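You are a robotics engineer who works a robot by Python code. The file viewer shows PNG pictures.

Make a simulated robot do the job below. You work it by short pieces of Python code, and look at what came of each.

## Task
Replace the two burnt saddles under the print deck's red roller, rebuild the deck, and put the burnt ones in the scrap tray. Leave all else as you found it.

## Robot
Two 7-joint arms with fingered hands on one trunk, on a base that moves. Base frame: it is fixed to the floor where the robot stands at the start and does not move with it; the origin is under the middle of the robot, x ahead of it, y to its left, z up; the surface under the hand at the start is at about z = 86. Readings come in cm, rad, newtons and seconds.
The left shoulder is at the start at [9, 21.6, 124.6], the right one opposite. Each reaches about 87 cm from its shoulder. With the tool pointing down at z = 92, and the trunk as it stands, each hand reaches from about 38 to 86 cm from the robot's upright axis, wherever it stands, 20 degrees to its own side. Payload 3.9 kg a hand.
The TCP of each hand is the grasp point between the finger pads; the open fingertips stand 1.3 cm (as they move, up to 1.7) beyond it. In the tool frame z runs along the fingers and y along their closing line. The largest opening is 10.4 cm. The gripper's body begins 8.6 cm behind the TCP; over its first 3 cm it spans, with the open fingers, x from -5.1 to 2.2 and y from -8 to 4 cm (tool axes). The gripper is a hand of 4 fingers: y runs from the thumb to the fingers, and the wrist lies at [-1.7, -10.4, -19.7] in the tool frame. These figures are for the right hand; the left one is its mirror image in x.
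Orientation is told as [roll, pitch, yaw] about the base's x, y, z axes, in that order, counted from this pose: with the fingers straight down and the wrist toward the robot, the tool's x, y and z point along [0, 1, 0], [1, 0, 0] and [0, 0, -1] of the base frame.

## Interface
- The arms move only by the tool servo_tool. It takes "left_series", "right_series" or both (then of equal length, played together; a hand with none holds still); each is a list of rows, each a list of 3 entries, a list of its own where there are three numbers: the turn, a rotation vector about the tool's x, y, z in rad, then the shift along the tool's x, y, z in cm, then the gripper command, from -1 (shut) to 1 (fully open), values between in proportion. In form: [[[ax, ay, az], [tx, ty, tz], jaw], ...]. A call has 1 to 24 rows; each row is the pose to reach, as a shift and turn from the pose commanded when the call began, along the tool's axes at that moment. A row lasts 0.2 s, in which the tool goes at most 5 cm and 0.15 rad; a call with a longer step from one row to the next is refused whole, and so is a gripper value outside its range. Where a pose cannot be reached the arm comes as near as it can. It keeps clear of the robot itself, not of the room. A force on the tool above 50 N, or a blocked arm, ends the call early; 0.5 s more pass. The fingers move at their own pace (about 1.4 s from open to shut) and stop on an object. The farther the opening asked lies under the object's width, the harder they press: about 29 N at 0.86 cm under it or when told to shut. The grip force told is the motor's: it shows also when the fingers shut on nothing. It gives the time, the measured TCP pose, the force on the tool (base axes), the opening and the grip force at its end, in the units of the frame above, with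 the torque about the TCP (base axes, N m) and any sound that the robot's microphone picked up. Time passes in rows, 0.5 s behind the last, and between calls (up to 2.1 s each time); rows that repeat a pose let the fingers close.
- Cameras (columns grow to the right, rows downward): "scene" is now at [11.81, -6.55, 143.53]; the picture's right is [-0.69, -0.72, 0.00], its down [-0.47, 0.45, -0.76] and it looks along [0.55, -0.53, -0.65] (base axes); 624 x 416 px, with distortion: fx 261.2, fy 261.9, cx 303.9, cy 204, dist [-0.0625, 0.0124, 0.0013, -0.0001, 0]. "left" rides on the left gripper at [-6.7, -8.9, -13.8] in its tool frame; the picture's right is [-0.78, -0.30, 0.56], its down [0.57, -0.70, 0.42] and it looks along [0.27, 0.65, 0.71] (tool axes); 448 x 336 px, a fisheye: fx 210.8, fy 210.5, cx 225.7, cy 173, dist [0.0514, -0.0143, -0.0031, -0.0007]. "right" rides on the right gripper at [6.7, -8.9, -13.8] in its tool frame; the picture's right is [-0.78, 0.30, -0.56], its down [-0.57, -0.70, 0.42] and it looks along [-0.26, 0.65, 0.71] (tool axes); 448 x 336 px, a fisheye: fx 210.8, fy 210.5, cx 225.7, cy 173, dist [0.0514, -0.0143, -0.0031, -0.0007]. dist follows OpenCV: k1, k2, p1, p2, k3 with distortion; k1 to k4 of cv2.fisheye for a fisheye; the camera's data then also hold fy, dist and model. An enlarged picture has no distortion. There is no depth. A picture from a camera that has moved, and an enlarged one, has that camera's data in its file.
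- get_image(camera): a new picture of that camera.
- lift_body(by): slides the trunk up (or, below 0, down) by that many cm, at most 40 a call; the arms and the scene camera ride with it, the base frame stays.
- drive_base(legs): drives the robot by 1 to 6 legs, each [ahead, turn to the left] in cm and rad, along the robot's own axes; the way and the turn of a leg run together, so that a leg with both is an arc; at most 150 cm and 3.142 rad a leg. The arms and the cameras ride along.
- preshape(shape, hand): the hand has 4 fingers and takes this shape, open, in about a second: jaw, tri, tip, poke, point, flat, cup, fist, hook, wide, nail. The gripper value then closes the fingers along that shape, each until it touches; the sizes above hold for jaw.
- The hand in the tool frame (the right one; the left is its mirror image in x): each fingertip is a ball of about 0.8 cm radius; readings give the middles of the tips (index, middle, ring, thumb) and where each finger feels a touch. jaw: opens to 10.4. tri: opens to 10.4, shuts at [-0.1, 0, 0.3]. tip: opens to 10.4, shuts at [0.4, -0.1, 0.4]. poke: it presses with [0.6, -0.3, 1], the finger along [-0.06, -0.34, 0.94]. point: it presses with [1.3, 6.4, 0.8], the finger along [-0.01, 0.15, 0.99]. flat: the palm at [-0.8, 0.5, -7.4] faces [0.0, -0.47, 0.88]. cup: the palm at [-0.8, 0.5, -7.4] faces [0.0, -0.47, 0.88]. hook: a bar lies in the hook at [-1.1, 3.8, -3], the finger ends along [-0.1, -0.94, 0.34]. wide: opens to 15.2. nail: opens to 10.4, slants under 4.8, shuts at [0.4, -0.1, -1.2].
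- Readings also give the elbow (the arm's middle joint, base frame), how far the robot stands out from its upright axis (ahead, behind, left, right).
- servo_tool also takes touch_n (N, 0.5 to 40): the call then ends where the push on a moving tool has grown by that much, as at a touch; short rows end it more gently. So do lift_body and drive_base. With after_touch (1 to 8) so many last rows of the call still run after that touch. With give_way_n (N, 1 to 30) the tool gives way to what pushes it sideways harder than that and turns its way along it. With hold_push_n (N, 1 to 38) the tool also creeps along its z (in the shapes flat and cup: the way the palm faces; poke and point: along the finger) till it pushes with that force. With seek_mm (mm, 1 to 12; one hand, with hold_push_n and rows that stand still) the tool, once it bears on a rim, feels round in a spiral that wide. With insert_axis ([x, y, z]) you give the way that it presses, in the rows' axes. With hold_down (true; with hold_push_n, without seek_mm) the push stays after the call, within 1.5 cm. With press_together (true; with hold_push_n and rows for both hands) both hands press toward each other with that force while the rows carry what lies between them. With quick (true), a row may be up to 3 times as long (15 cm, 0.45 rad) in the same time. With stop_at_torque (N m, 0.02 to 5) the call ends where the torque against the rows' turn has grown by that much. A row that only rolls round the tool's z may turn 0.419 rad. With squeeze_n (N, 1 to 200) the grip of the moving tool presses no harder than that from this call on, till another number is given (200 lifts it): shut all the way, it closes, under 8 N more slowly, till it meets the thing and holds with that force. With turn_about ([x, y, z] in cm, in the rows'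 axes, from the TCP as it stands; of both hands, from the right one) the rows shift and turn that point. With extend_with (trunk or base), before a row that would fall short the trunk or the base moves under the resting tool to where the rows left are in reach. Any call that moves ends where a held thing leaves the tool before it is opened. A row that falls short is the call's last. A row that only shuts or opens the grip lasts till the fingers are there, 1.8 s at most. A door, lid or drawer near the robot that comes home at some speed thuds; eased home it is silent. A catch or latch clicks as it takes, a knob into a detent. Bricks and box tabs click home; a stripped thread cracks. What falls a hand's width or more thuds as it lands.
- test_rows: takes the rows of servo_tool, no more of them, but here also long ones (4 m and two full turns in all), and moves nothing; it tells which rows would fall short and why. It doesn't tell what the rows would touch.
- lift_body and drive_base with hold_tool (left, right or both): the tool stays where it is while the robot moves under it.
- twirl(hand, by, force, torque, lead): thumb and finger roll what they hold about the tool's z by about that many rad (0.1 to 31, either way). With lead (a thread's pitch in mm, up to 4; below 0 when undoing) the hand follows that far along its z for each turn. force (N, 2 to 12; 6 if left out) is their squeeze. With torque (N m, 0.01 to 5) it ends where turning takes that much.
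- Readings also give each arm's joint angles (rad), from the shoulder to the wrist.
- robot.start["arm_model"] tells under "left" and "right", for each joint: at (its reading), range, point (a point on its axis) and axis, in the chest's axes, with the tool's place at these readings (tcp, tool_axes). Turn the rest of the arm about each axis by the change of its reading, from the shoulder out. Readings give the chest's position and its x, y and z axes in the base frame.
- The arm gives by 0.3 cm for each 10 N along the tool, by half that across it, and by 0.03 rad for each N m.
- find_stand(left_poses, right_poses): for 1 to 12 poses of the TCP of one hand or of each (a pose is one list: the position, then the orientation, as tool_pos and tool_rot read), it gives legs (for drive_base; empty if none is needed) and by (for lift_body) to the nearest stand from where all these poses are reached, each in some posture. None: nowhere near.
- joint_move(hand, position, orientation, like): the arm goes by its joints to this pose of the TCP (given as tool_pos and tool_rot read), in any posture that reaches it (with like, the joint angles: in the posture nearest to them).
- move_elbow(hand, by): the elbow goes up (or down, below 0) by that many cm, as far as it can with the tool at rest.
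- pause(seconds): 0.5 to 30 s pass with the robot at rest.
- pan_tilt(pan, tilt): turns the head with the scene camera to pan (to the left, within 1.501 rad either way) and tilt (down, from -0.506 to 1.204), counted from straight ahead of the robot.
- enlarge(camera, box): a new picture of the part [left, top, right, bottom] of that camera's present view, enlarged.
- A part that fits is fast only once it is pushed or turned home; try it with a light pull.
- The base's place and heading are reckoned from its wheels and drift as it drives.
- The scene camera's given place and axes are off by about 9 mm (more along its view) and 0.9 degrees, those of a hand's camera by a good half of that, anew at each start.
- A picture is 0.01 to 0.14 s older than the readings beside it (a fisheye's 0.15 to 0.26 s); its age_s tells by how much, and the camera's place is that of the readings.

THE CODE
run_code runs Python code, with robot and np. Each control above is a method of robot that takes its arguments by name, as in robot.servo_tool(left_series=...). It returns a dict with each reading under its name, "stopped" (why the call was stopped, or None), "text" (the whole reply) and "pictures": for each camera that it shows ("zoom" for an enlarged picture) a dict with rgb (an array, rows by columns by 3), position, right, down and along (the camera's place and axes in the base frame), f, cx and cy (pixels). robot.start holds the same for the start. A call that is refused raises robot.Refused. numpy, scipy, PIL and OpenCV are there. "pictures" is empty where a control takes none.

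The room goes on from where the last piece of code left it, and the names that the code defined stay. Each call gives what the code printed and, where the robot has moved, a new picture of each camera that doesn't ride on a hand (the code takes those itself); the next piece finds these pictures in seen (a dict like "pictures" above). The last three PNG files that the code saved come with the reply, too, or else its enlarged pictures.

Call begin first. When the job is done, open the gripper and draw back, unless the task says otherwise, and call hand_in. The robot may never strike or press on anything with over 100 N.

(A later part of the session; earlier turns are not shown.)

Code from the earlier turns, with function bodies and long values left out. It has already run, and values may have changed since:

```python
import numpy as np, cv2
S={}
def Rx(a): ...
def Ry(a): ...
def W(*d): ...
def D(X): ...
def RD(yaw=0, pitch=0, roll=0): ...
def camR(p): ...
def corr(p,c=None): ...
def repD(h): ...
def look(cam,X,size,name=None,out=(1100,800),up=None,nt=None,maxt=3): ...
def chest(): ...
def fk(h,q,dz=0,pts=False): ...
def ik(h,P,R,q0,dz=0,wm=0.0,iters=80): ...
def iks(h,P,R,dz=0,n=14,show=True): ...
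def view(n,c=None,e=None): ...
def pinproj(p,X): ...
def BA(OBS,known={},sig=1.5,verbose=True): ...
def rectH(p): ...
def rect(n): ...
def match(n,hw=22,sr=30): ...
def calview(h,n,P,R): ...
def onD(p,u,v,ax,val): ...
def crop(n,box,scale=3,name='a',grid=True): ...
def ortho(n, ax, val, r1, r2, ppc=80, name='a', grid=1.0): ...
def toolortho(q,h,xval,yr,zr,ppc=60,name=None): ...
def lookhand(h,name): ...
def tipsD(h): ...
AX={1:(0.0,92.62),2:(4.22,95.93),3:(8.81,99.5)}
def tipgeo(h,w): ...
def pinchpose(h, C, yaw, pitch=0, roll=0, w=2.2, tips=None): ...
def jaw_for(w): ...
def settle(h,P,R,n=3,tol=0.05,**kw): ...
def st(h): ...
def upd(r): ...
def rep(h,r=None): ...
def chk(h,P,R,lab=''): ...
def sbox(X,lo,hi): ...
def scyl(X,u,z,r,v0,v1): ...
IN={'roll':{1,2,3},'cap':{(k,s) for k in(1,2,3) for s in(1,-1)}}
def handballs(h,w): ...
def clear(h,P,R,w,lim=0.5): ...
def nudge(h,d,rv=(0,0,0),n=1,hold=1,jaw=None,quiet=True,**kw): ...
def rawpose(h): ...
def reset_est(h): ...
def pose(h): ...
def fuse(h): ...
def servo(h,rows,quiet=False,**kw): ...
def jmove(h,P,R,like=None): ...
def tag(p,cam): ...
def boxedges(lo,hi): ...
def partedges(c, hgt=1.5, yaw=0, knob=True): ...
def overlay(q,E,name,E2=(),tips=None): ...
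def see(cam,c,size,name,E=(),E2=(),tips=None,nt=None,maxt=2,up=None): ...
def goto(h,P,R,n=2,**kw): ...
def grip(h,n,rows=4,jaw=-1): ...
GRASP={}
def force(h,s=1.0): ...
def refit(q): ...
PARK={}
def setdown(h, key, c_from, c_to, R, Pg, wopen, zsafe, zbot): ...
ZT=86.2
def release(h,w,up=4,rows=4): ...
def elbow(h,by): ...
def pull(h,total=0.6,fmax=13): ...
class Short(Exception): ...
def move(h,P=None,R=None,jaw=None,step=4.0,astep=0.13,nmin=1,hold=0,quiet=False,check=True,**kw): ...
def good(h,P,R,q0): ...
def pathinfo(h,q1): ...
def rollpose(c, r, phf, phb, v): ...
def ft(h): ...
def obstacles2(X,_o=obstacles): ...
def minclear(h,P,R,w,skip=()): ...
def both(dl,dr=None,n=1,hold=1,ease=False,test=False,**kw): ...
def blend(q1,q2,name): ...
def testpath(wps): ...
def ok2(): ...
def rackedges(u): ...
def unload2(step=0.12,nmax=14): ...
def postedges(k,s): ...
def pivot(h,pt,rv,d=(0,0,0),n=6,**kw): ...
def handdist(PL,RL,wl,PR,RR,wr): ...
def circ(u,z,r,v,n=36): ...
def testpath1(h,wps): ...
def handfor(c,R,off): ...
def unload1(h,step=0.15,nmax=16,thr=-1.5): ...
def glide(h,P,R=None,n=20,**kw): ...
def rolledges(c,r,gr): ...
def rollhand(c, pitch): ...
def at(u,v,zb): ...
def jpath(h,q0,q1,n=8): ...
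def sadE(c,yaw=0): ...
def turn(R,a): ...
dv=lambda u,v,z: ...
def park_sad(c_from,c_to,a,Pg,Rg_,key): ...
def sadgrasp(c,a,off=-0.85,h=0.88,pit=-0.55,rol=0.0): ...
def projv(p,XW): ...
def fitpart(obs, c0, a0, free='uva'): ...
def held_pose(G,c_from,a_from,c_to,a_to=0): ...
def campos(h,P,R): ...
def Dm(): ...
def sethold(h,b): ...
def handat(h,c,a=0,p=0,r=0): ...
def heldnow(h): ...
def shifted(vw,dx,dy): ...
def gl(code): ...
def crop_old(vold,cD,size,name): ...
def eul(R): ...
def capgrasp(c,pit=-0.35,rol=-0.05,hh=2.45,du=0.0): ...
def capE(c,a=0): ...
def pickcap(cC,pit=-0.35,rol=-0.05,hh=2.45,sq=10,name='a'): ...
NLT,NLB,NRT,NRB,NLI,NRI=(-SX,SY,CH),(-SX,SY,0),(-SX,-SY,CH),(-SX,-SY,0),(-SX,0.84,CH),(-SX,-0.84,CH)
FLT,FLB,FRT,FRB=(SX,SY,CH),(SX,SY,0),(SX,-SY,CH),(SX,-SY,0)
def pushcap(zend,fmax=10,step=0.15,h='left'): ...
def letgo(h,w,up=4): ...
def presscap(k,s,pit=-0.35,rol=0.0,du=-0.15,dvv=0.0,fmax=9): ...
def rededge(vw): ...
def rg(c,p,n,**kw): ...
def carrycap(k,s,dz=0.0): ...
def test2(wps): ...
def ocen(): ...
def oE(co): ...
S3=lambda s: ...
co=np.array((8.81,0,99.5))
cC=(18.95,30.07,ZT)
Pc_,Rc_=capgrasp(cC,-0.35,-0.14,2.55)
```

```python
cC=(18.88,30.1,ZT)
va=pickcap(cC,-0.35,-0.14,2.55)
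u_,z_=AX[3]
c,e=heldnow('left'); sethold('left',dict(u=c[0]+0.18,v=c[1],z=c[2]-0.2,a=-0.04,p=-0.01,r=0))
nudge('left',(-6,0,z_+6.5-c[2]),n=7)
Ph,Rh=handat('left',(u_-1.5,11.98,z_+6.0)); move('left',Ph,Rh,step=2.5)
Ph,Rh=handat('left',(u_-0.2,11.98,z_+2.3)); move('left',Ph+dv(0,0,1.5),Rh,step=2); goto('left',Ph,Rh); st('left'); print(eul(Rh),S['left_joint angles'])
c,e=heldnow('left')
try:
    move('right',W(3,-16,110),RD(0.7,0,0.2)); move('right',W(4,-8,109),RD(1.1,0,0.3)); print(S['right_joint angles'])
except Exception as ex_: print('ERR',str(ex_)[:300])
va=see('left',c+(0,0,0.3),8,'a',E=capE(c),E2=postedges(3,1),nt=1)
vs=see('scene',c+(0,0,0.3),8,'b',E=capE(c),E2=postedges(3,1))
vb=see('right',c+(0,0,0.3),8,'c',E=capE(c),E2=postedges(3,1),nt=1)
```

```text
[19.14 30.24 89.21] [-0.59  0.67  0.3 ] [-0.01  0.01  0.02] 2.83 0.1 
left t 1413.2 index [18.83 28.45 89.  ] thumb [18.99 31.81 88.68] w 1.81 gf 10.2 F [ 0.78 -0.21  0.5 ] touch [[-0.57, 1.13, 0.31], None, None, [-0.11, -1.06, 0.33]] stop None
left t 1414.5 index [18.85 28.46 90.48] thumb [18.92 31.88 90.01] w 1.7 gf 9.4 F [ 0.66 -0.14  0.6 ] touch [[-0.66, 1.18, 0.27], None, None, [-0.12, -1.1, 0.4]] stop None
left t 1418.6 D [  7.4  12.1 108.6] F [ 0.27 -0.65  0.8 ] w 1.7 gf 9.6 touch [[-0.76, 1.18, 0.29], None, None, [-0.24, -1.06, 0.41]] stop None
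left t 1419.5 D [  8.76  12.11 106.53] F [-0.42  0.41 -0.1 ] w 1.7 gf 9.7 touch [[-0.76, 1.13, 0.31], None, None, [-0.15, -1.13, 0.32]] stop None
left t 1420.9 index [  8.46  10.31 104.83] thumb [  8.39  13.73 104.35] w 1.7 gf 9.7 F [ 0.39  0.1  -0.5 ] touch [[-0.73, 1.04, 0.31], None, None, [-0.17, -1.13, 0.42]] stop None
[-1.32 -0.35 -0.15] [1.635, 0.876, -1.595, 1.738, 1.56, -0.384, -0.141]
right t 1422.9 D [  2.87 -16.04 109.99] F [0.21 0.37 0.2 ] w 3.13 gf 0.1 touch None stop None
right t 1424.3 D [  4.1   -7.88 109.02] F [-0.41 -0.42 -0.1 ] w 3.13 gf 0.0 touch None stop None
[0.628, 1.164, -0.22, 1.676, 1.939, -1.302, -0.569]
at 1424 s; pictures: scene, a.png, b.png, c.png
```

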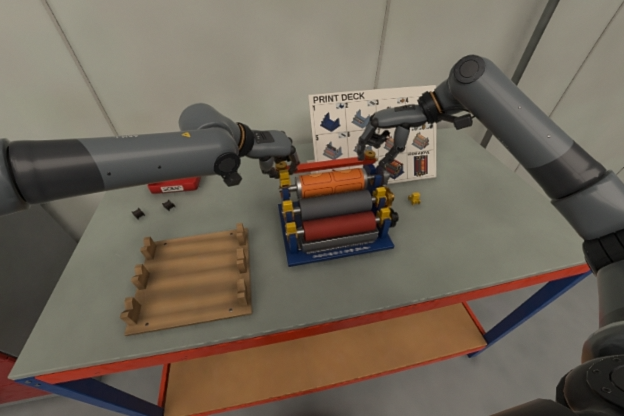

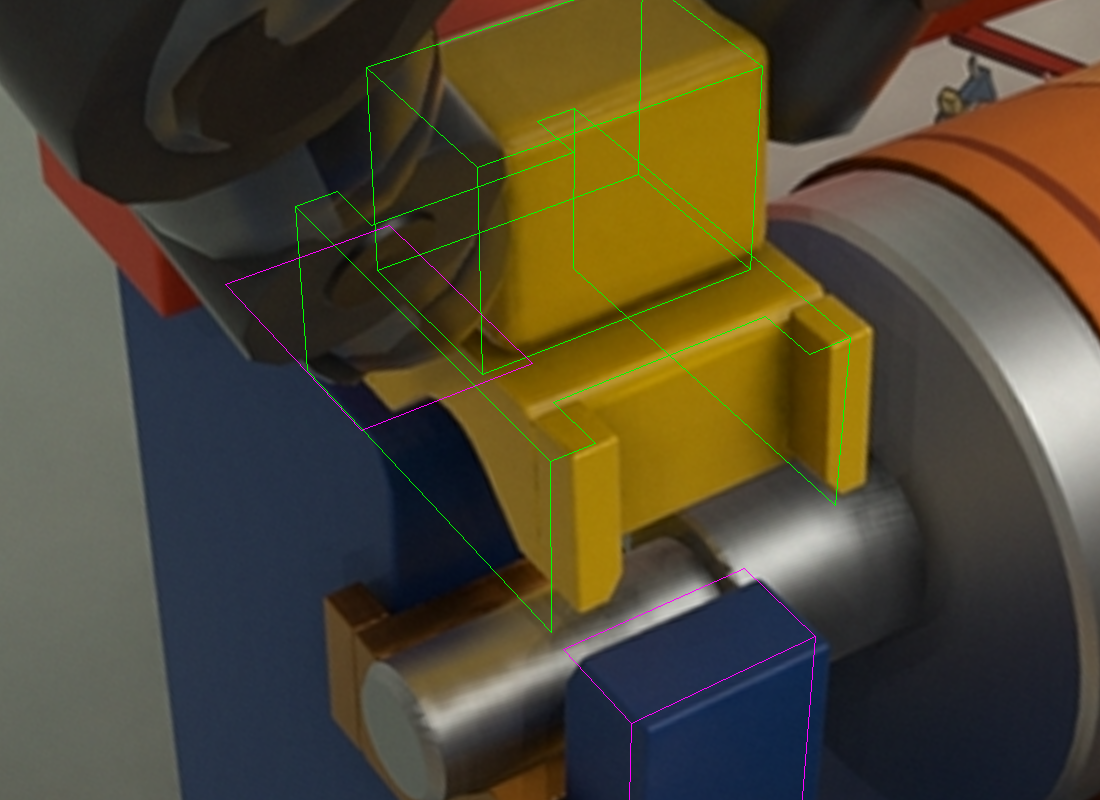

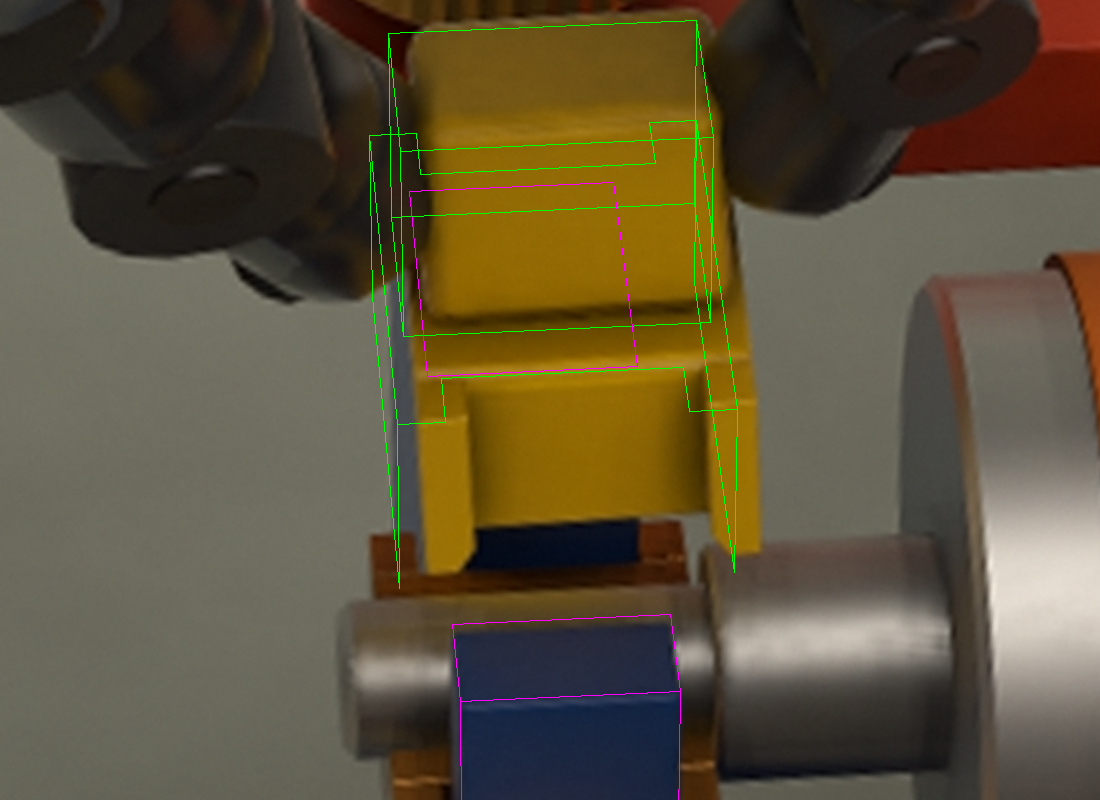

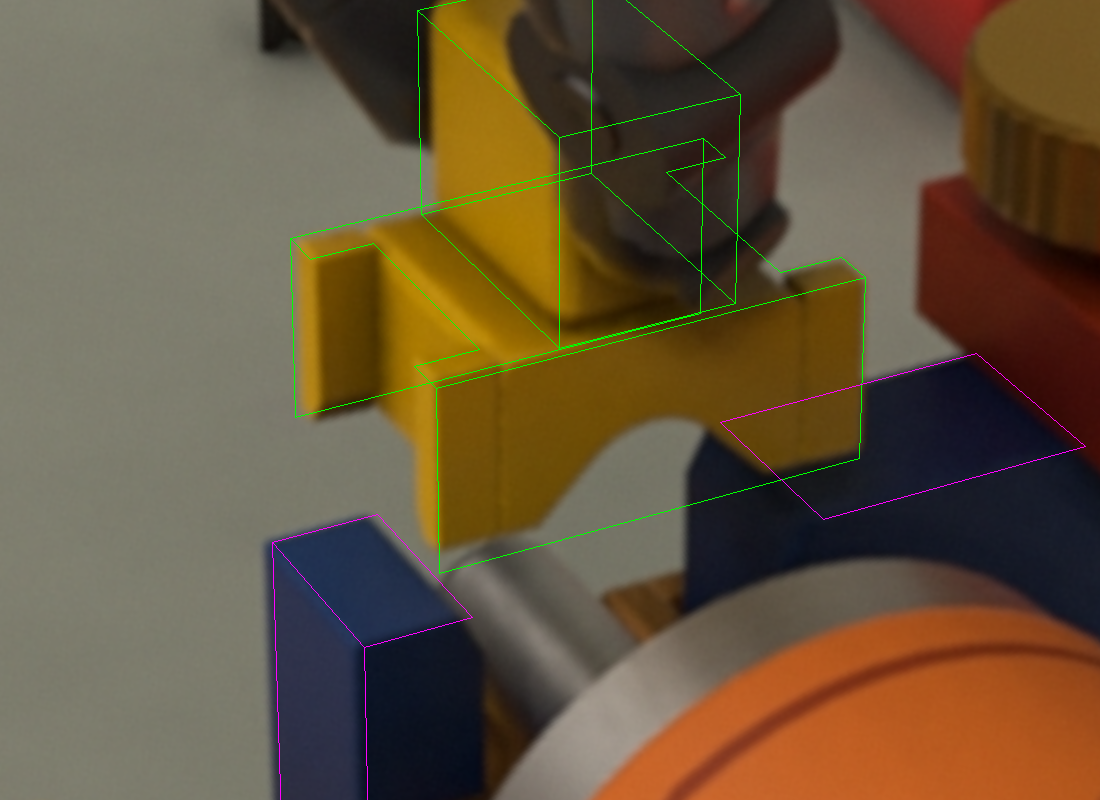

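```python
obs=[(shifted(va,17,10),m,p) for m,p in ((NLT,(574,457)),(NLB,(580,614)),(NRT,(873,329)),(NRB,(865,483)),(NRI,(832,343)),(NLI,(617,440)))]
obs+=[(shifted(vs,0,7),m,p) for m,p in ((NLT,(418,422)),(NLB,(427,572)),(NRT,(759,399)),(NRB,(762,550)),(NLI,(467,418)),(NRI,(710,403)))]
obs+=[(shifted(vb,-8,0),m,p) for m,p in ((NLT,(296,246)),(NLB,(303,413)),(NRT,(437,380)),(NRB,(440,549)),(FRT,(866,280)),(FRB,(862,451)))]
b=fitpart(obs,c,0,'uvzapr'); sethold('left',b)
Ph,Rh=handat('left',(u_,11.99,z_+1.9)); goto('left',Ph,Rh,n=2)
Ph,Rh=handat('left',(u_,11.99,z_+0.7)); glide('left',Ph,Rh,n=10,touch_n=2.5); print(S['stopped']); c,e=heldnow('left'); print(c,e)
if not S['stopped']: pushcap(z_-0.4,6)
c=np.array((u_,11.98,z_+0.1))
vs=see('scene',c+(0,0,1),8,'b',E=capE(c),E2=postedges(3,1))
vb=see('right',c+(0,0,1),8,'c',E=capE(c),E2=postedges(3,1),nt=1)
```

```text
{'u': 8.634, 'v': 11.773, 'z': 101.943, 'a': -0.02, 'p': 0.003, 'r': -0.039} rms 5.5
[  8.88  12.19 103.32] [-0.49  0.29  0.  ] [-0.03 -0.01 -0.02] 1.7 10.0 
None
[  8.82  11.98 100.2 ] [ 0. -0.  0.]
100.05 [  8.99  12.18 103.17] [-0.3   0.34  0.1 ] 1.7 10.1
99.9 [  8.82  12.18 103.03] [ 0.73 -0.43 -0.2 ] 1.7 10.0
99.75 [  8.95  12.11 102.86] [-0.72  1.16  0.4 ] 1.7 10.4
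99.6 [  8.87  12.13 102.74] [-0.35  0.94  0.4 ] 1.69 9.8
99.45 [  8.94  12.29 102.56] [-0.07 -0.12 -0.2 ] 1.69 9.6
99.32 [  8.94  12.3  102.52] [-0.1   0.39  3.  ] 1.69 10.0
   !! heard: snap
99.2 [  8.94  12.19 102.5 ] [0.76 1.03 5.2 ] 1.7 10.5
99.1 [  8.92  12.19 102.48] [ 2.34 -0.63  6.  ] 1.72 10.2
99.01 [  8.93  12.2  102.45] [0.66 1.42 8.1 ] 1.74 9.8
at 1434 s; pictures: scene, b.png, c.png
```

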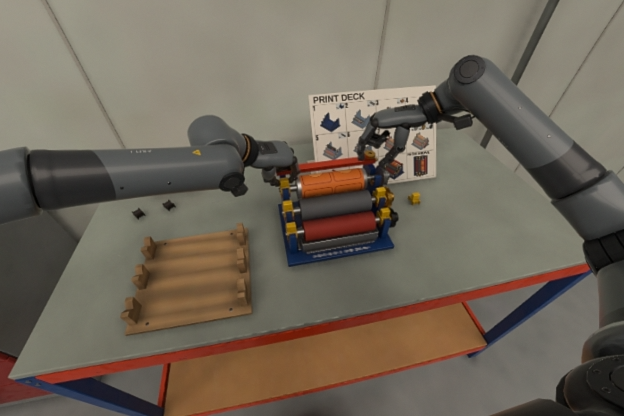

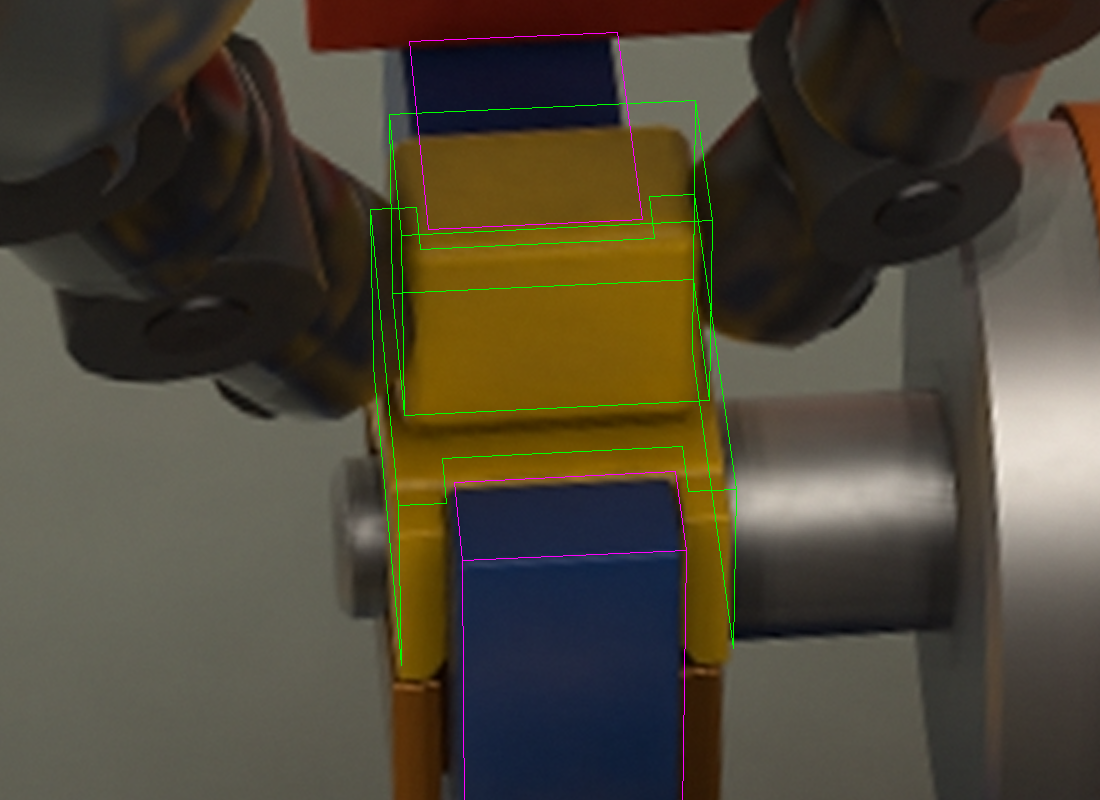

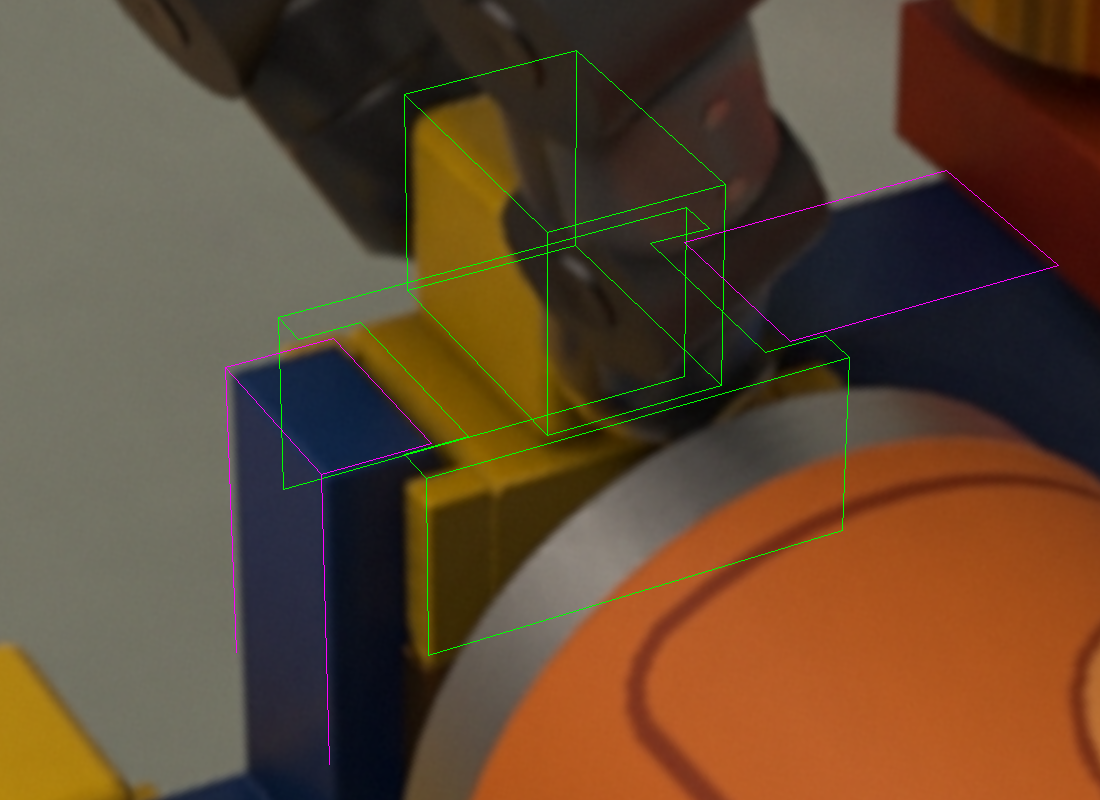

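```python
import inspect
nudge('left',(0,0,0.45),n=1,hold=0); letgo('left',2.5,5); IN['cap'].add((3,1))
st('left'); st('right')
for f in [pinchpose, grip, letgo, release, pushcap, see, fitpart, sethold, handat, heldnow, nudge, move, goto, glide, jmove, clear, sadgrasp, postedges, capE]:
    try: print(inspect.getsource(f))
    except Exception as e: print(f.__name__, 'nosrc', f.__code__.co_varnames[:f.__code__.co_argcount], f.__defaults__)
```

```text
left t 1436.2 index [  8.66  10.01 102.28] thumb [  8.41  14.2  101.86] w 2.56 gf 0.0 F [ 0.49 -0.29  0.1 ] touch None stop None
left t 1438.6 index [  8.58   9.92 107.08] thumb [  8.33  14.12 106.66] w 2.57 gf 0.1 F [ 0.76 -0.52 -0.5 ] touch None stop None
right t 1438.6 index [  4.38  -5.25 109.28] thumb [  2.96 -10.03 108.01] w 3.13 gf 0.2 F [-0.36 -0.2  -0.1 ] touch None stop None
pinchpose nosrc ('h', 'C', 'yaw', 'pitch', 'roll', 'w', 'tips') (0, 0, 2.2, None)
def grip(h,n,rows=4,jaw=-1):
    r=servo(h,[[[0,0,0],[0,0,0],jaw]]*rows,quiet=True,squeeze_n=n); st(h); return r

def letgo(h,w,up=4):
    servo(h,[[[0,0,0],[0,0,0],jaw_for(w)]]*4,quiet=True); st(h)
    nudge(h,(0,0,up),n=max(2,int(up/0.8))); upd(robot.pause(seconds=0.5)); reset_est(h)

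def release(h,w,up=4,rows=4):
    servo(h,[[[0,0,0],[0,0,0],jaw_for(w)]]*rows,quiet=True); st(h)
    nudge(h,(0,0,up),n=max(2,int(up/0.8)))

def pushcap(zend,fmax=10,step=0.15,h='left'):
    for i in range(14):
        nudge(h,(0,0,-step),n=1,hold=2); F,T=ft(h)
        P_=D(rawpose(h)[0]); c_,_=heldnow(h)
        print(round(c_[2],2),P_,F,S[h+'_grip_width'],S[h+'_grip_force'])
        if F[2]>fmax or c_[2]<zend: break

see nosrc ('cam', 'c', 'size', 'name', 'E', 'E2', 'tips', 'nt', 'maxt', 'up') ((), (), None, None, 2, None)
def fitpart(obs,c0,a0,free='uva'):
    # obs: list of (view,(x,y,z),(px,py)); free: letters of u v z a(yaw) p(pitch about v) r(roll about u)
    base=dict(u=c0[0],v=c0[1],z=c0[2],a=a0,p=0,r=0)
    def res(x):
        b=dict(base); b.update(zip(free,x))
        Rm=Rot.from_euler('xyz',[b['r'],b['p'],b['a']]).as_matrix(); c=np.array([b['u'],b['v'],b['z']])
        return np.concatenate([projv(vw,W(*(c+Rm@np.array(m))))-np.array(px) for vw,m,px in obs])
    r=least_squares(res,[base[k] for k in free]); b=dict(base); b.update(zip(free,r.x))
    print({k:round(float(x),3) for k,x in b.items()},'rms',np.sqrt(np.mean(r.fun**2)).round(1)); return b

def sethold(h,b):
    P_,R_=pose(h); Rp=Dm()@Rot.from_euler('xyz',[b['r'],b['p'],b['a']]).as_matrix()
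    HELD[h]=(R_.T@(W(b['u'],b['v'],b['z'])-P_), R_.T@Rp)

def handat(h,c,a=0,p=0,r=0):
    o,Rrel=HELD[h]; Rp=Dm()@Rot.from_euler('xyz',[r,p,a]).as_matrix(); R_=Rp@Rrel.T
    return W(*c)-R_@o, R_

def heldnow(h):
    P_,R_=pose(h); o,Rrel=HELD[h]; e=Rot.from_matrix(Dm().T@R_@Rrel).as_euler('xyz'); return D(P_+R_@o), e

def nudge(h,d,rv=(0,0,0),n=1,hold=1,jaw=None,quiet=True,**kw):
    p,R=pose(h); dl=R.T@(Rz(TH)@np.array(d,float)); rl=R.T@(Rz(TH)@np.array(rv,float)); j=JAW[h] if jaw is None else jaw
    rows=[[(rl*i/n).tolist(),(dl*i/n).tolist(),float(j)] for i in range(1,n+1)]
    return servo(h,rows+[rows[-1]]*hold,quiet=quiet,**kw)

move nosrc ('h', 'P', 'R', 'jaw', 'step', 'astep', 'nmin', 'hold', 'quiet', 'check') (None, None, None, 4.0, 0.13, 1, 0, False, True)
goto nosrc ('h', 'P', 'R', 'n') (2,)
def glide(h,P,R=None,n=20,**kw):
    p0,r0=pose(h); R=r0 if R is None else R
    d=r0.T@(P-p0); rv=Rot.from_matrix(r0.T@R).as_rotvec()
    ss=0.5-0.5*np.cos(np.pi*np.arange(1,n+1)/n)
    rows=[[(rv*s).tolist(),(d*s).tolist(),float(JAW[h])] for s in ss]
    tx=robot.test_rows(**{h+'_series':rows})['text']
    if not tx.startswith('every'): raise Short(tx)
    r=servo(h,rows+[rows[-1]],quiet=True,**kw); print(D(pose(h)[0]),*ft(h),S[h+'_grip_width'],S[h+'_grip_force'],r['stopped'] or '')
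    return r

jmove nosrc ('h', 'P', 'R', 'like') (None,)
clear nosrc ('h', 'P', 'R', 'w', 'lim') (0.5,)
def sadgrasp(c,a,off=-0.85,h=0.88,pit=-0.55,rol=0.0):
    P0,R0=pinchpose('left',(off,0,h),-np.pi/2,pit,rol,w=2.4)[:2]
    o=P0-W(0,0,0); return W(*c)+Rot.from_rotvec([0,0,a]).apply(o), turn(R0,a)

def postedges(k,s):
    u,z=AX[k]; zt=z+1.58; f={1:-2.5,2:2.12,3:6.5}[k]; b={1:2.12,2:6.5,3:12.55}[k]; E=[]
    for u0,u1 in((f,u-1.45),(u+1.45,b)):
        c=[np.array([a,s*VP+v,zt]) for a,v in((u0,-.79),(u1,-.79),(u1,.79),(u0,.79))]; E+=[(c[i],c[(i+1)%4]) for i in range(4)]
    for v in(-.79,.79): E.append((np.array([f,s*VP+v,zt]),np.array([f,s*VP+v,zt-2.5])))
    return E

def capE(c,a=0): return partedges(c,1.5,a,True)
at 1439 s; pictures: scene
```

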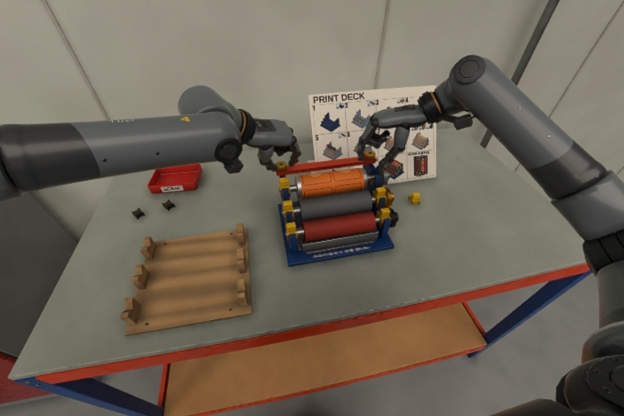

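```python
print(GRASP[(3,-1)], PARK[(3,-1)])
print(D(pose('left')[0]), eul(pose('left')[1]))
print(D(pose('right')[0]), eul(pose('right')[1]))
move('right',W(3,-16,110),RD(0.8,0,0.2),quiet=True); st('right'); print(S['right_joints'] if 'right_joints' in S else [k for k in S])
```

```text
{'pose': (array([ 45.37, -67.18, 102.68]), array([[ 0.48,  0.86,  0.15],
       [ 0.88, -0.48, -0.04],
       [ 0.04,  0.15, -0.99]])), 'tips': [[0.8, 1.21, 0.44], [-1.12, -0.35, -5.5], [-3.05, -0.71, -6.2], [-0.12, -1.19, 0.34]]} {'c': (10, -28), 'pose': (array([ 42.47, -82.96,  89.34]), array([[ 0.48,  0.86,  0.15],
       [ 0.88, -0.48, -0.04],
       [ 0.04,  0.15, -0.99]])), 'tips': [[0.78, 1.22, 0.48], [-1.08, -0.22, -5.73], [-2.98, -0.49, -6.41], [-0.05, -1.21, 0.32]]}
[  8.83  12.12 107.34] [-1.3  -0.35 -0.1 ]
[  4.1   -7.88 109.02] [ 1.1 -0.   0.3]
right t 1439.7 index [  4.01 -13.61 109.93] thumb [  1.2  -17.86 109.28] w 3.13 gf 0.0 F [0.14 0.24 0.1 ] touch None stop None
['stopped', 't', 'left_tool_pos', 'left_tool_rot', 'left_ft_force', 'left_wrist_torque', 'left_grip_width', 'left_grip_force', 'left_shape', 'left_fingertips', 'left_joint angles', 'left_elbow', 'right_tool_pos', 'right_tool_rot', 'right_ft_force', 'right_wrist_torque', 'right_grip_width', 'right_grip_force', 'right_shape', 'right_fingertips', 'right_joint angles', 'right_elbow', 'trunk travel left (down, up)', 'robot x, y, heading', 'stands out', 'chest position', 'chest axes', 'head pan, tilt', 'arm_model', "right joints allow a turn about the tool's z of", "left joints allow a turn about the tool's z of", 'left_mean force', 'right_mean force', 'stopped in row 13 (right hand)', 'stopped in row 3 (left hand)', 'heard', 'stopped in row 16 (left hand)', 'right hand out of reach, approached as far as the arm can',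 'stopped in row 14 (right hand)', 'stopped in row 15 (right hand)', 'stopped in row 8 (right hand)', 'stopped in row 18 (left hand)', 'stopped in row 17 (left hand)', 'stopped in row 3 (right hand)', 'stopped in row 12 (left hand)', 'stopped in row 13 (left hand)', 'stopped in row 11 (left hand)', 'stopped in row 6 (left hand)', 'stopped in row 4 (left hand)', 'stopped in row 10 (left hand)', 'stopped in row 7 (left hand)', 'stopped in row 8 (left hand)']
at 1440 s; pictures: scene
```

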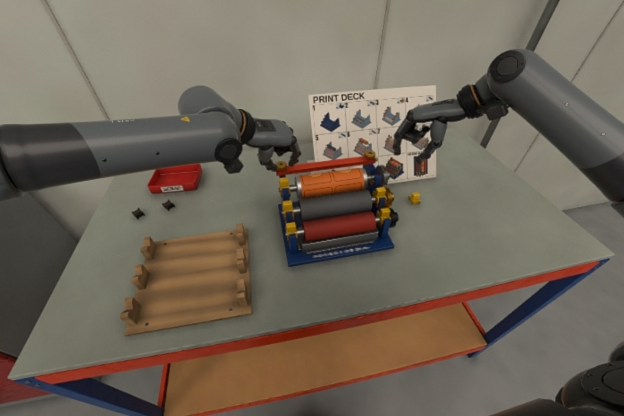

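```python
move('right',W(5,-26,107),RD(0.3,0,0.1),quiet=True); st('right'); print(S['right_joint angles'])
Pp,Rp=PARK[(3,-1)]['pose']
print(D(Pp),eul(Rp))
r=pinchpose('right',(10.3,-27.8,ZT+2.7),0,-0.13,w=1.4); print(D(r[0]),eul(r[1]))
move('right',Pp+np.array([0,0,7]),Rp,jaw=jaw_for(2.6),quiet=True); upd(robot.pause(seconds=0.5)); st('right'); print(S['right_joint angles'])
v1=see('right',(10.3,-27.8,ZT+2),9,'a.png',E=capE((10.3,-27.8,ZT)))
v2=see('scene',(10.3,-27.8,ZT+2),9,'b.png',E=capE((10.3,-27.8,ZT)))
```

```text
right t 1441.1 index [  7.04 -24.4  106.63] thumb [  2.52 -26.84 106.58] w 3.13 gf 0.0 F [-0.12 -0.34  0.7 ] touch None stop None
[0.38, 1.473, -0.187, 1.695, 1.618, -1.08, 0.0]
[  9.83 -28.37  89.34] [-0.25 -0.16 -0.  ]
[ 10.16 -28.17  89.21] [-0.25 -0.16 -0.  ]
right t 1443.1 index [ 12.09 -27.96  96.31] thumb [  7.78 -27.74  95.64] w 2.72 gf 0.0 F [-0.47  0.6  -0.1 ] touch None stop None
[0.318, 1.262, -0.415, 1.698, 0.747, -0.869, 0.84]
at 1443 s; pictures: scene, a.png.png, b.png.png
```

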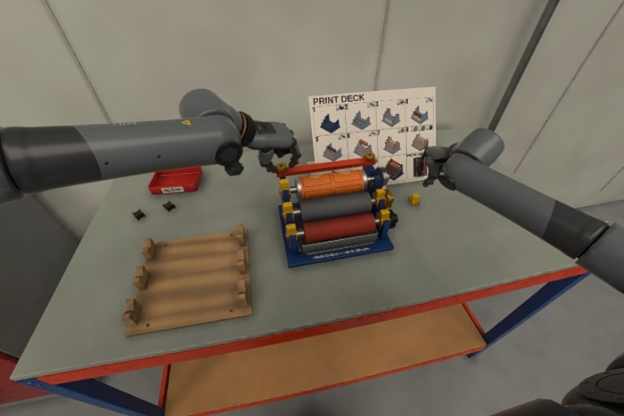

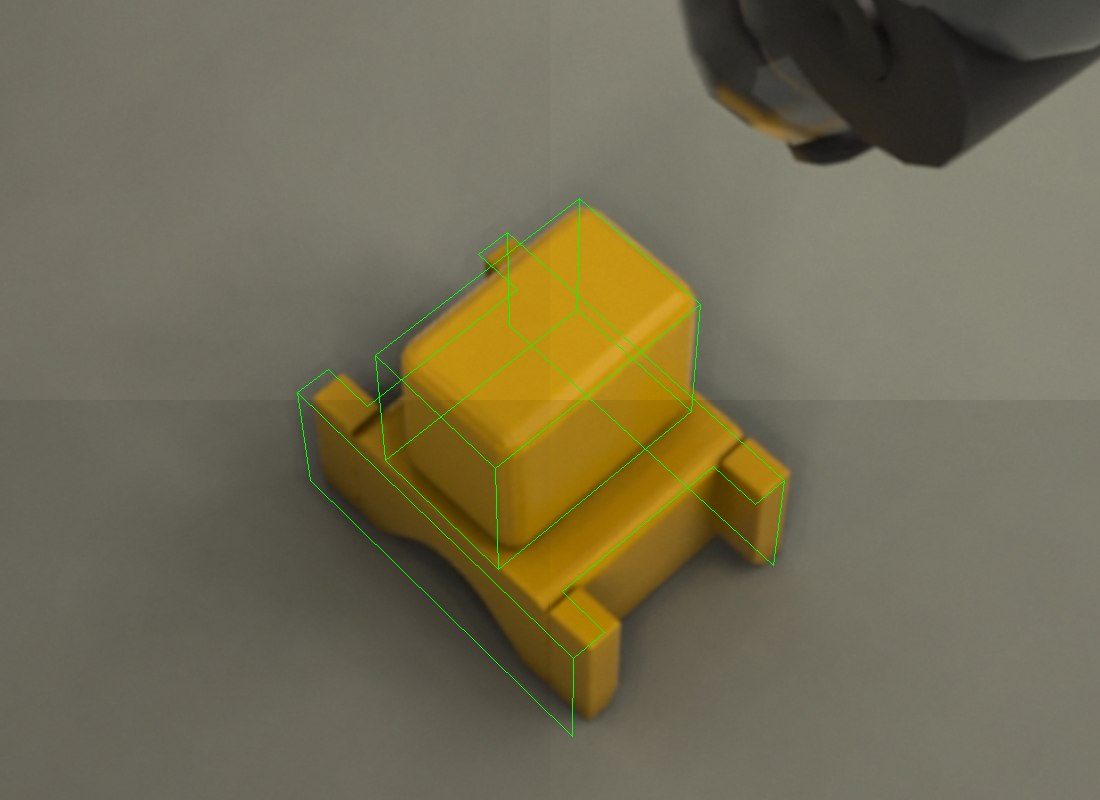

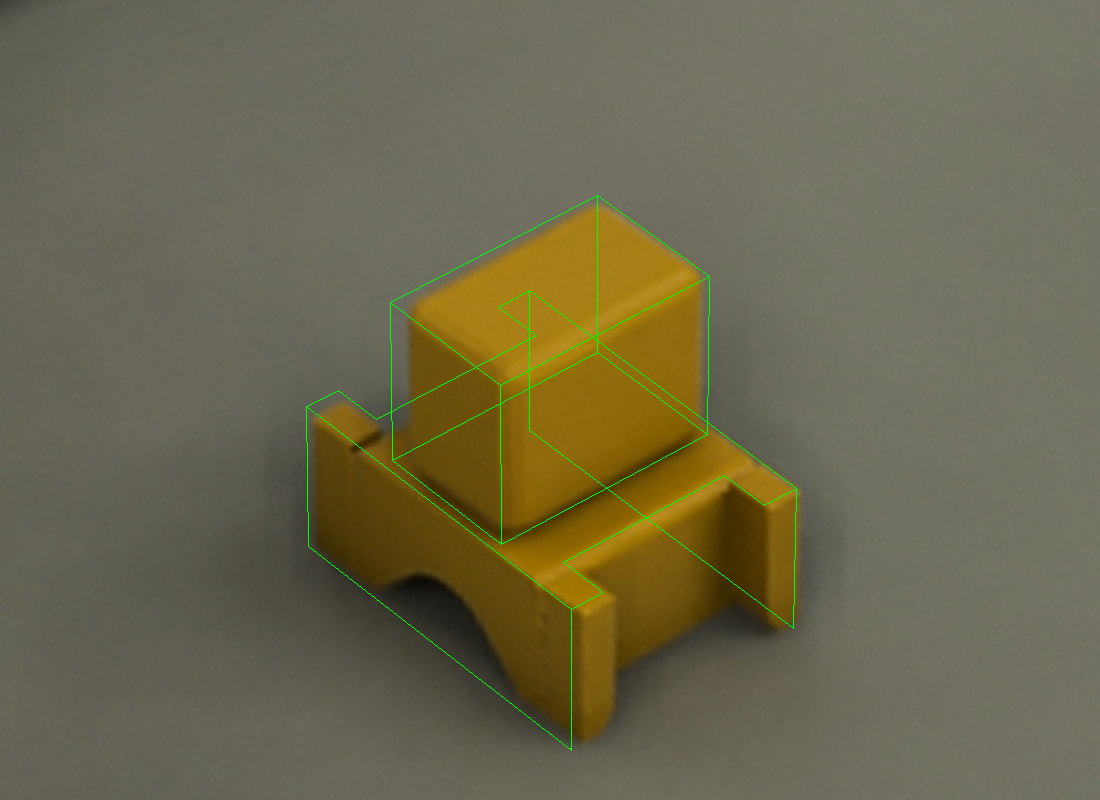

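```python
Pg,Rg=pinchpose('right',(10.3,-27.87,ZT+2.75),0,-0.13,w=1.4)[:2]
move('right',Pg+np.array([0,0,3]),Rg,jaw=jaw_for(2.3),step=2,quiet=True); goto('right',Pg+np.array([0,0,2.5]),Rg); st('right')
glide('right',Pg,Rg,n=8,touch_n=3); upd(robot.pause(seconds=0.5)); st('right')
v1=see('right',(10.3,-27.87,ZT+2),9,'a',E=capE((10.3,-27.87,ZT)))
v2=see('scene',(10.3,-27.87,ZT+2),9,'b',E=capE((10.3,-27.87,ZT)))
```

```text
right t 1445.2 index [ 12.14 -27.83  91.69] thumb [  8.25 -27.77  91.28] w 2.36 gf 0.1 F [-0.01  0.82  0.4 ] touch None stop None
[ 10.2  -28.24  89.24] [ 0.39 -0.31  0.  ] [ 0.03 -0.02  0.01] 2.36 0.1 
right t 1447.7 index [ 12.2  -27.81  89.16] thumb [  8.3  -27.76  88.75] w 2.36 gf 0.1 F [0.58 0.15 0.8 ] touch None stop None
at 1448 s; pictures: scene, a.png, b.png
```

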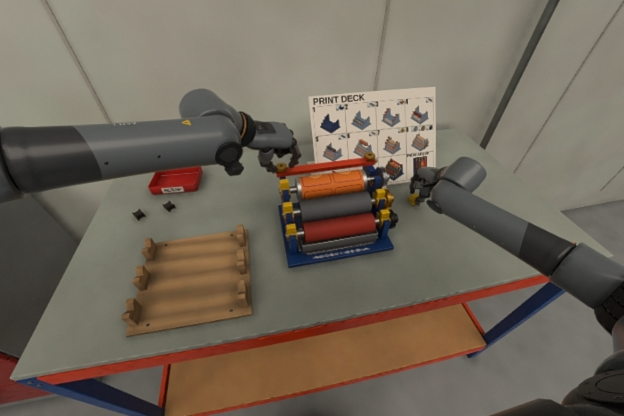

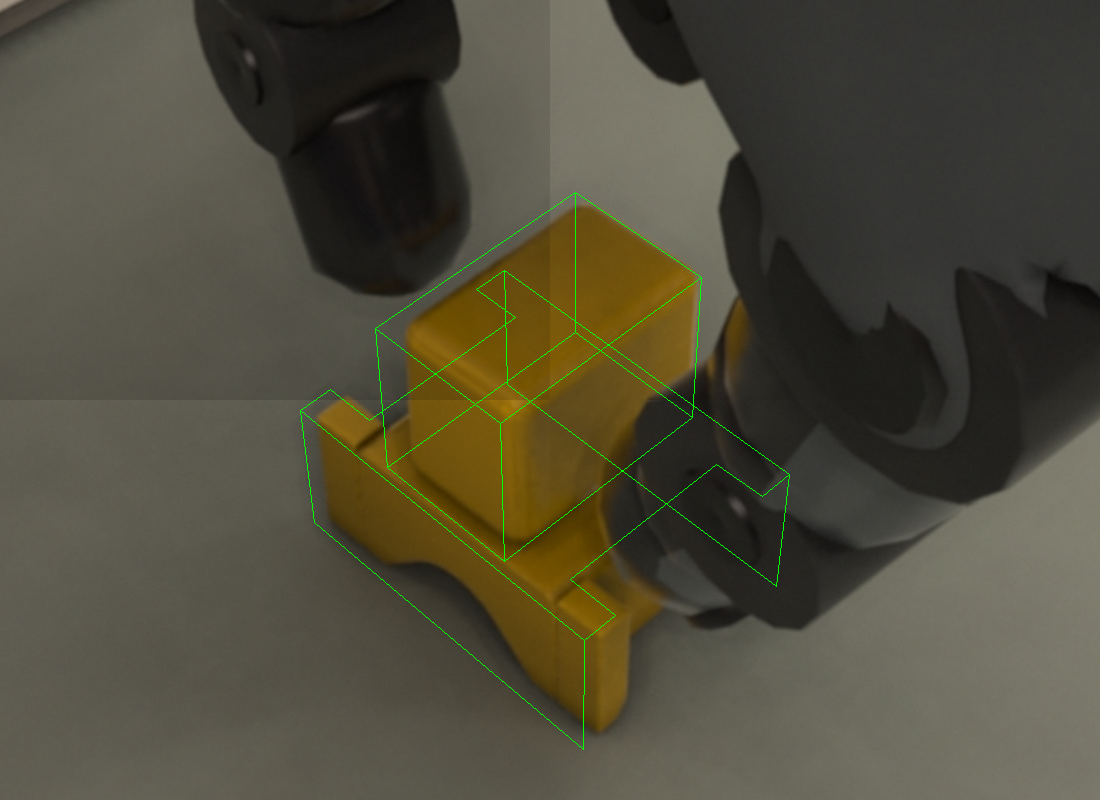

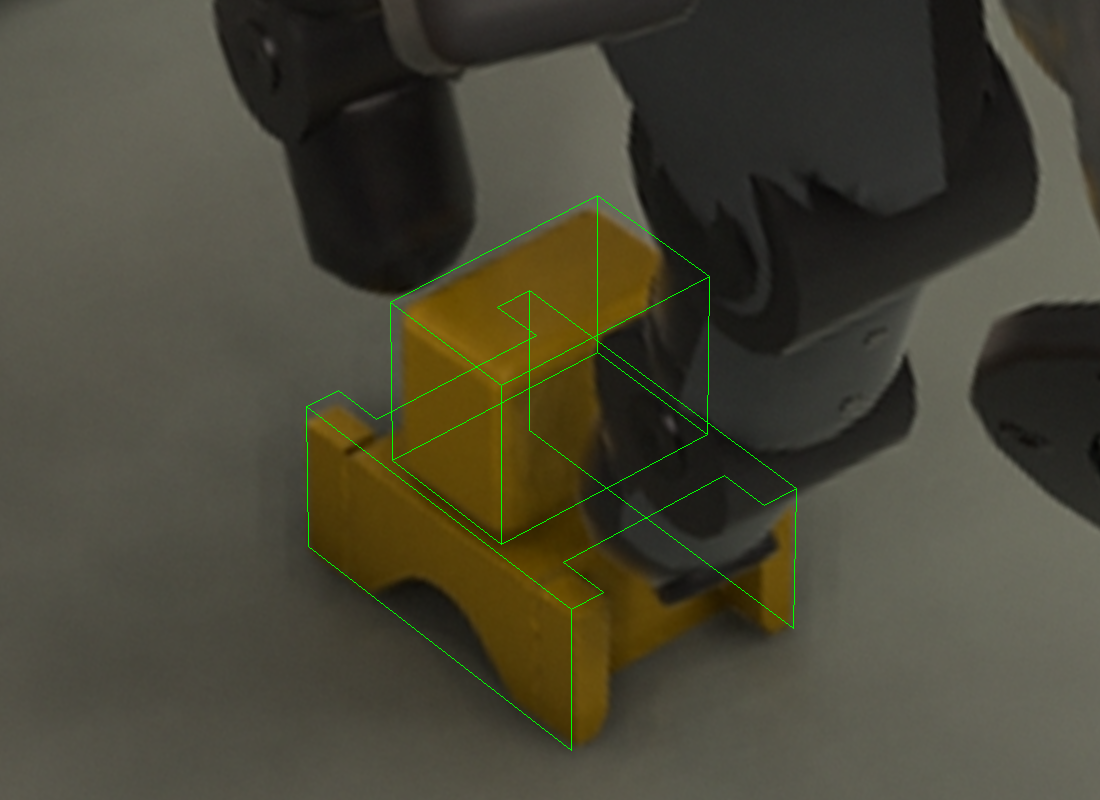

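```python
grip('right',10,rows=5)
upd(robot.pause(seconds=0.5)); reset_est('right')
sethold('right',dict(u=10.3,v=-27.87,z=ZT,a=0,p=0,r=0))
nudge('right',(0,0,3),n=4); upd(robot.pause(seconds=0.5)); st('right')
c_,e_=heldnow('right'); print(c_,e_)
v1=see('right',c_+np.array([0,0,2]),9,'a',E=capE(c_))
v2=see('scene',c_+np.array([0,0,2]),9,'b',E=capE(c_))
print(NLT,NLB,NRT,NRB,NLI,NRI,FLT,FLB,FRT,FRB)
```

```text
right t 1449.6 index [ 11.37 -27.69  89.12] thumb [  8.92 -27.97  88.83] w 1.02 gf 9.8 F [ 0.1   0.03 -0.2 ] touch [[0.62, 0.47, 0.32], None, None, [0.16, -0.8, 0.3]] stop None
right t 1451.8 index [ 11.47 -27.7   92.04] thumb [  8.92 -27.8   91.88] w 1.02 gf 10.6 F [ 0.2  -0.36 -0.4 ] touch [[0.59, 0.51, 0.34], None, None, [0.26, -0.84, 0.37]] stop None
[ 10.2  -27.84  89.23] [ 0. -0. -0.]
(-1.69, 1.17, 1.47) (-1.69, 1.17, 0) (-1.69, -1.17, 1.47) (-1.69, -1.17, 0) (-1.69, 0.84, 1.47) (-1.69, -0.84, 1.47) (1.69, 1.17, 1.47) (1.69, 1.17, 0) (1.69, -1.17, 1.47) (1.69, -1.17, 0)
at 1452 s; pictures: scene, a.png, b.png
```

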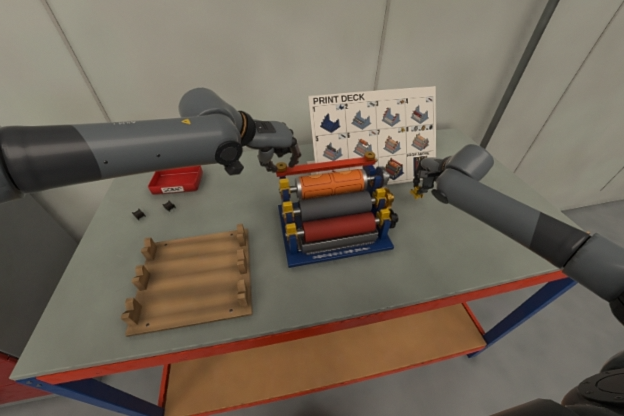

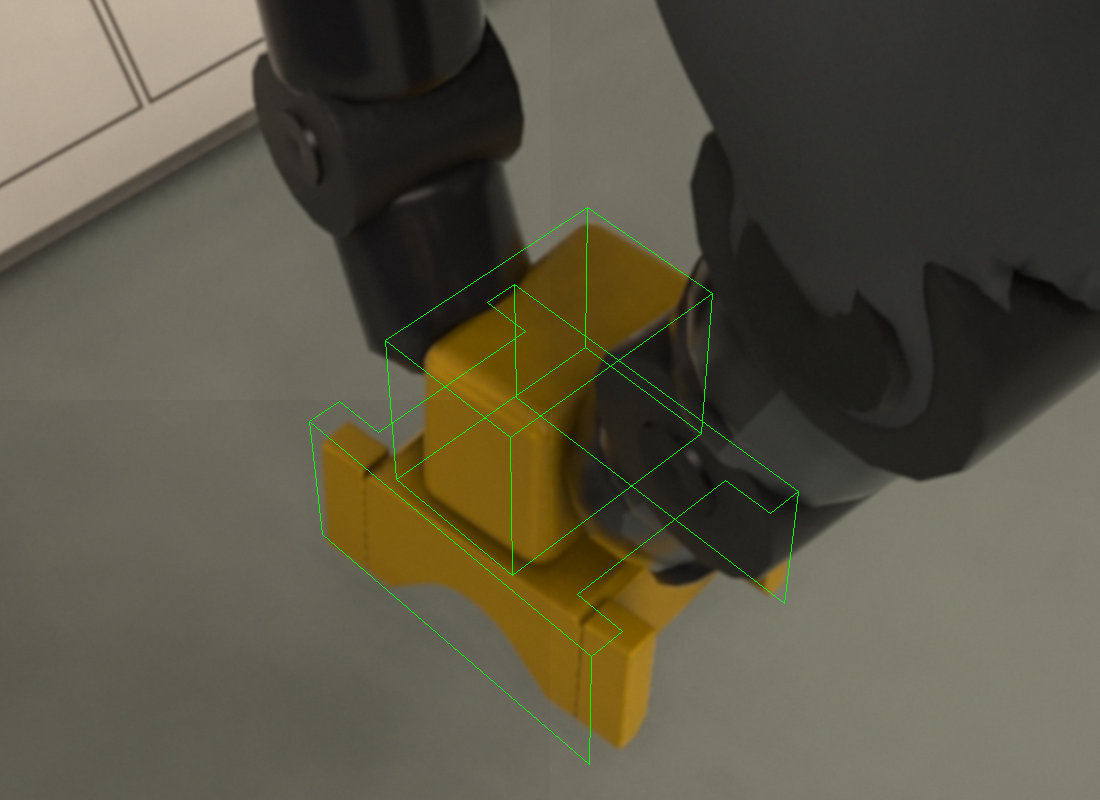

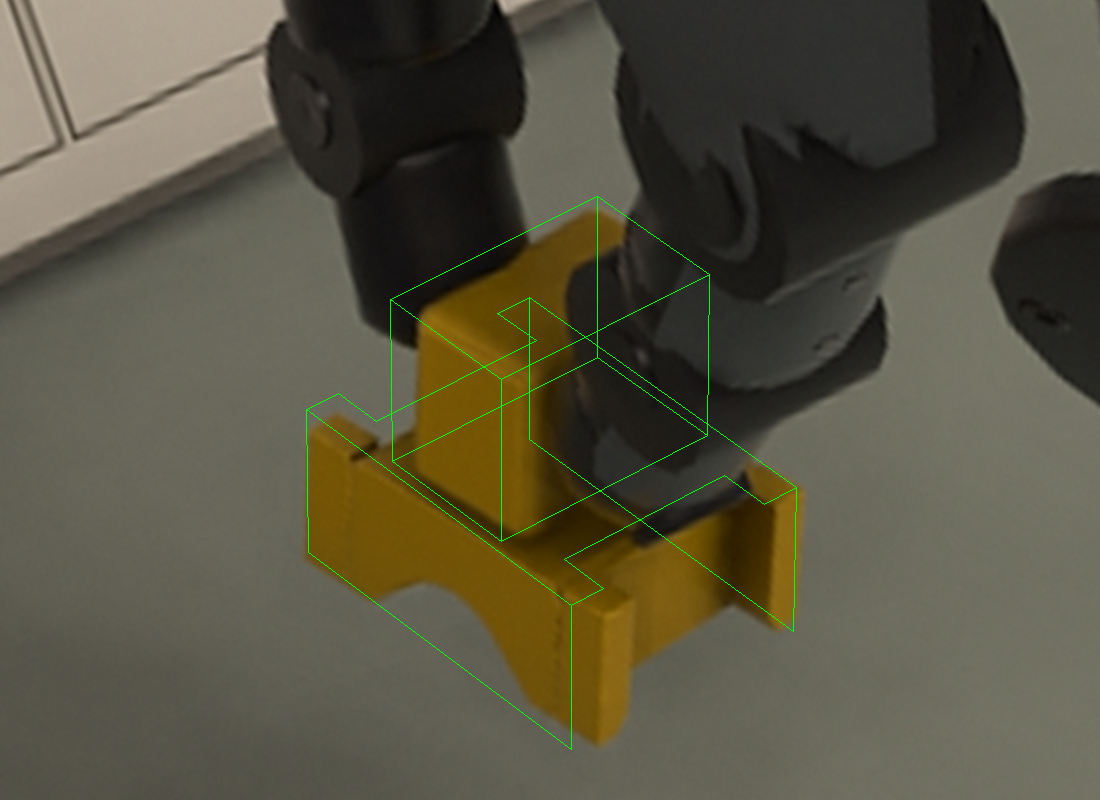

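```python
P,R_=handat('right',(8.8,-26,105.0)); move('right',P,R_,step=3,quiet=True); st('right')
P,R_=handat('right',(8.75,-11.98,104.5)); move('right',P,R_,step=2.5,quiet=True); st('right'); print(S['right_joint angles'])
upd(robot.pause(seconds=0.5)); reset_est('right')
P,R_=handat('right',(8.81,-11.98,102.9)); goto('right',P,R_); upd(robot.pause(seconds=0.5)); st('right')
c_,e_=heldnow('right'); print(c_,e_)
cc=(8.81,-11.98,102.5)
va=see('right',cc,10,'a',E=capE(c_),E2=postedges(3,-1))
vb=see('scene',cc,10,'b',E=capE(c_),E2=postedges(3,-1))
vc=see('left',cc,10,'c',E=capE(c_),E2=postedges(3,-1))
```

```text
right t 1453.5 index [  9.97 -25.76 107.82] thumb [  7.42 -25.86 107.65] w 1.02 gf 9.7 F [-0.29 -0.08 -0.1 ] touch [[0.56, 0.51, 0.29], None, None, [0.16, -0.87, 0.3]] stop None
right t 1455.2 index [ 10.05 -11.81 107.25] thumb [  7.49 -11.91 107.08] w 1.02 gf 10.1 F [-0.53  0.07 -0.9 ] touch [[0.54, 0.55, 0.3], None, None, [0.19, -0.89, 0.27]] stop None
[0.62, 1.196, -0.513, 2.005, 0.689, -1.335, 1.082]
right t 1458.3 index [ 10.06 -11.86 105.75] thumb [  7.51 -11.97 105.59] w 1.02 gf 9.5 F [-0.46  0.19 -0.6 ] touch [[0.61, 0.43, 0.34], None, None, [0.22, -0.91, 0.36]] stop None
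[  8.78 -12.01 102.94] [ 0.  0. -0.]
at 1458 s; pictures: scene, a.png, b.png, c.png
```

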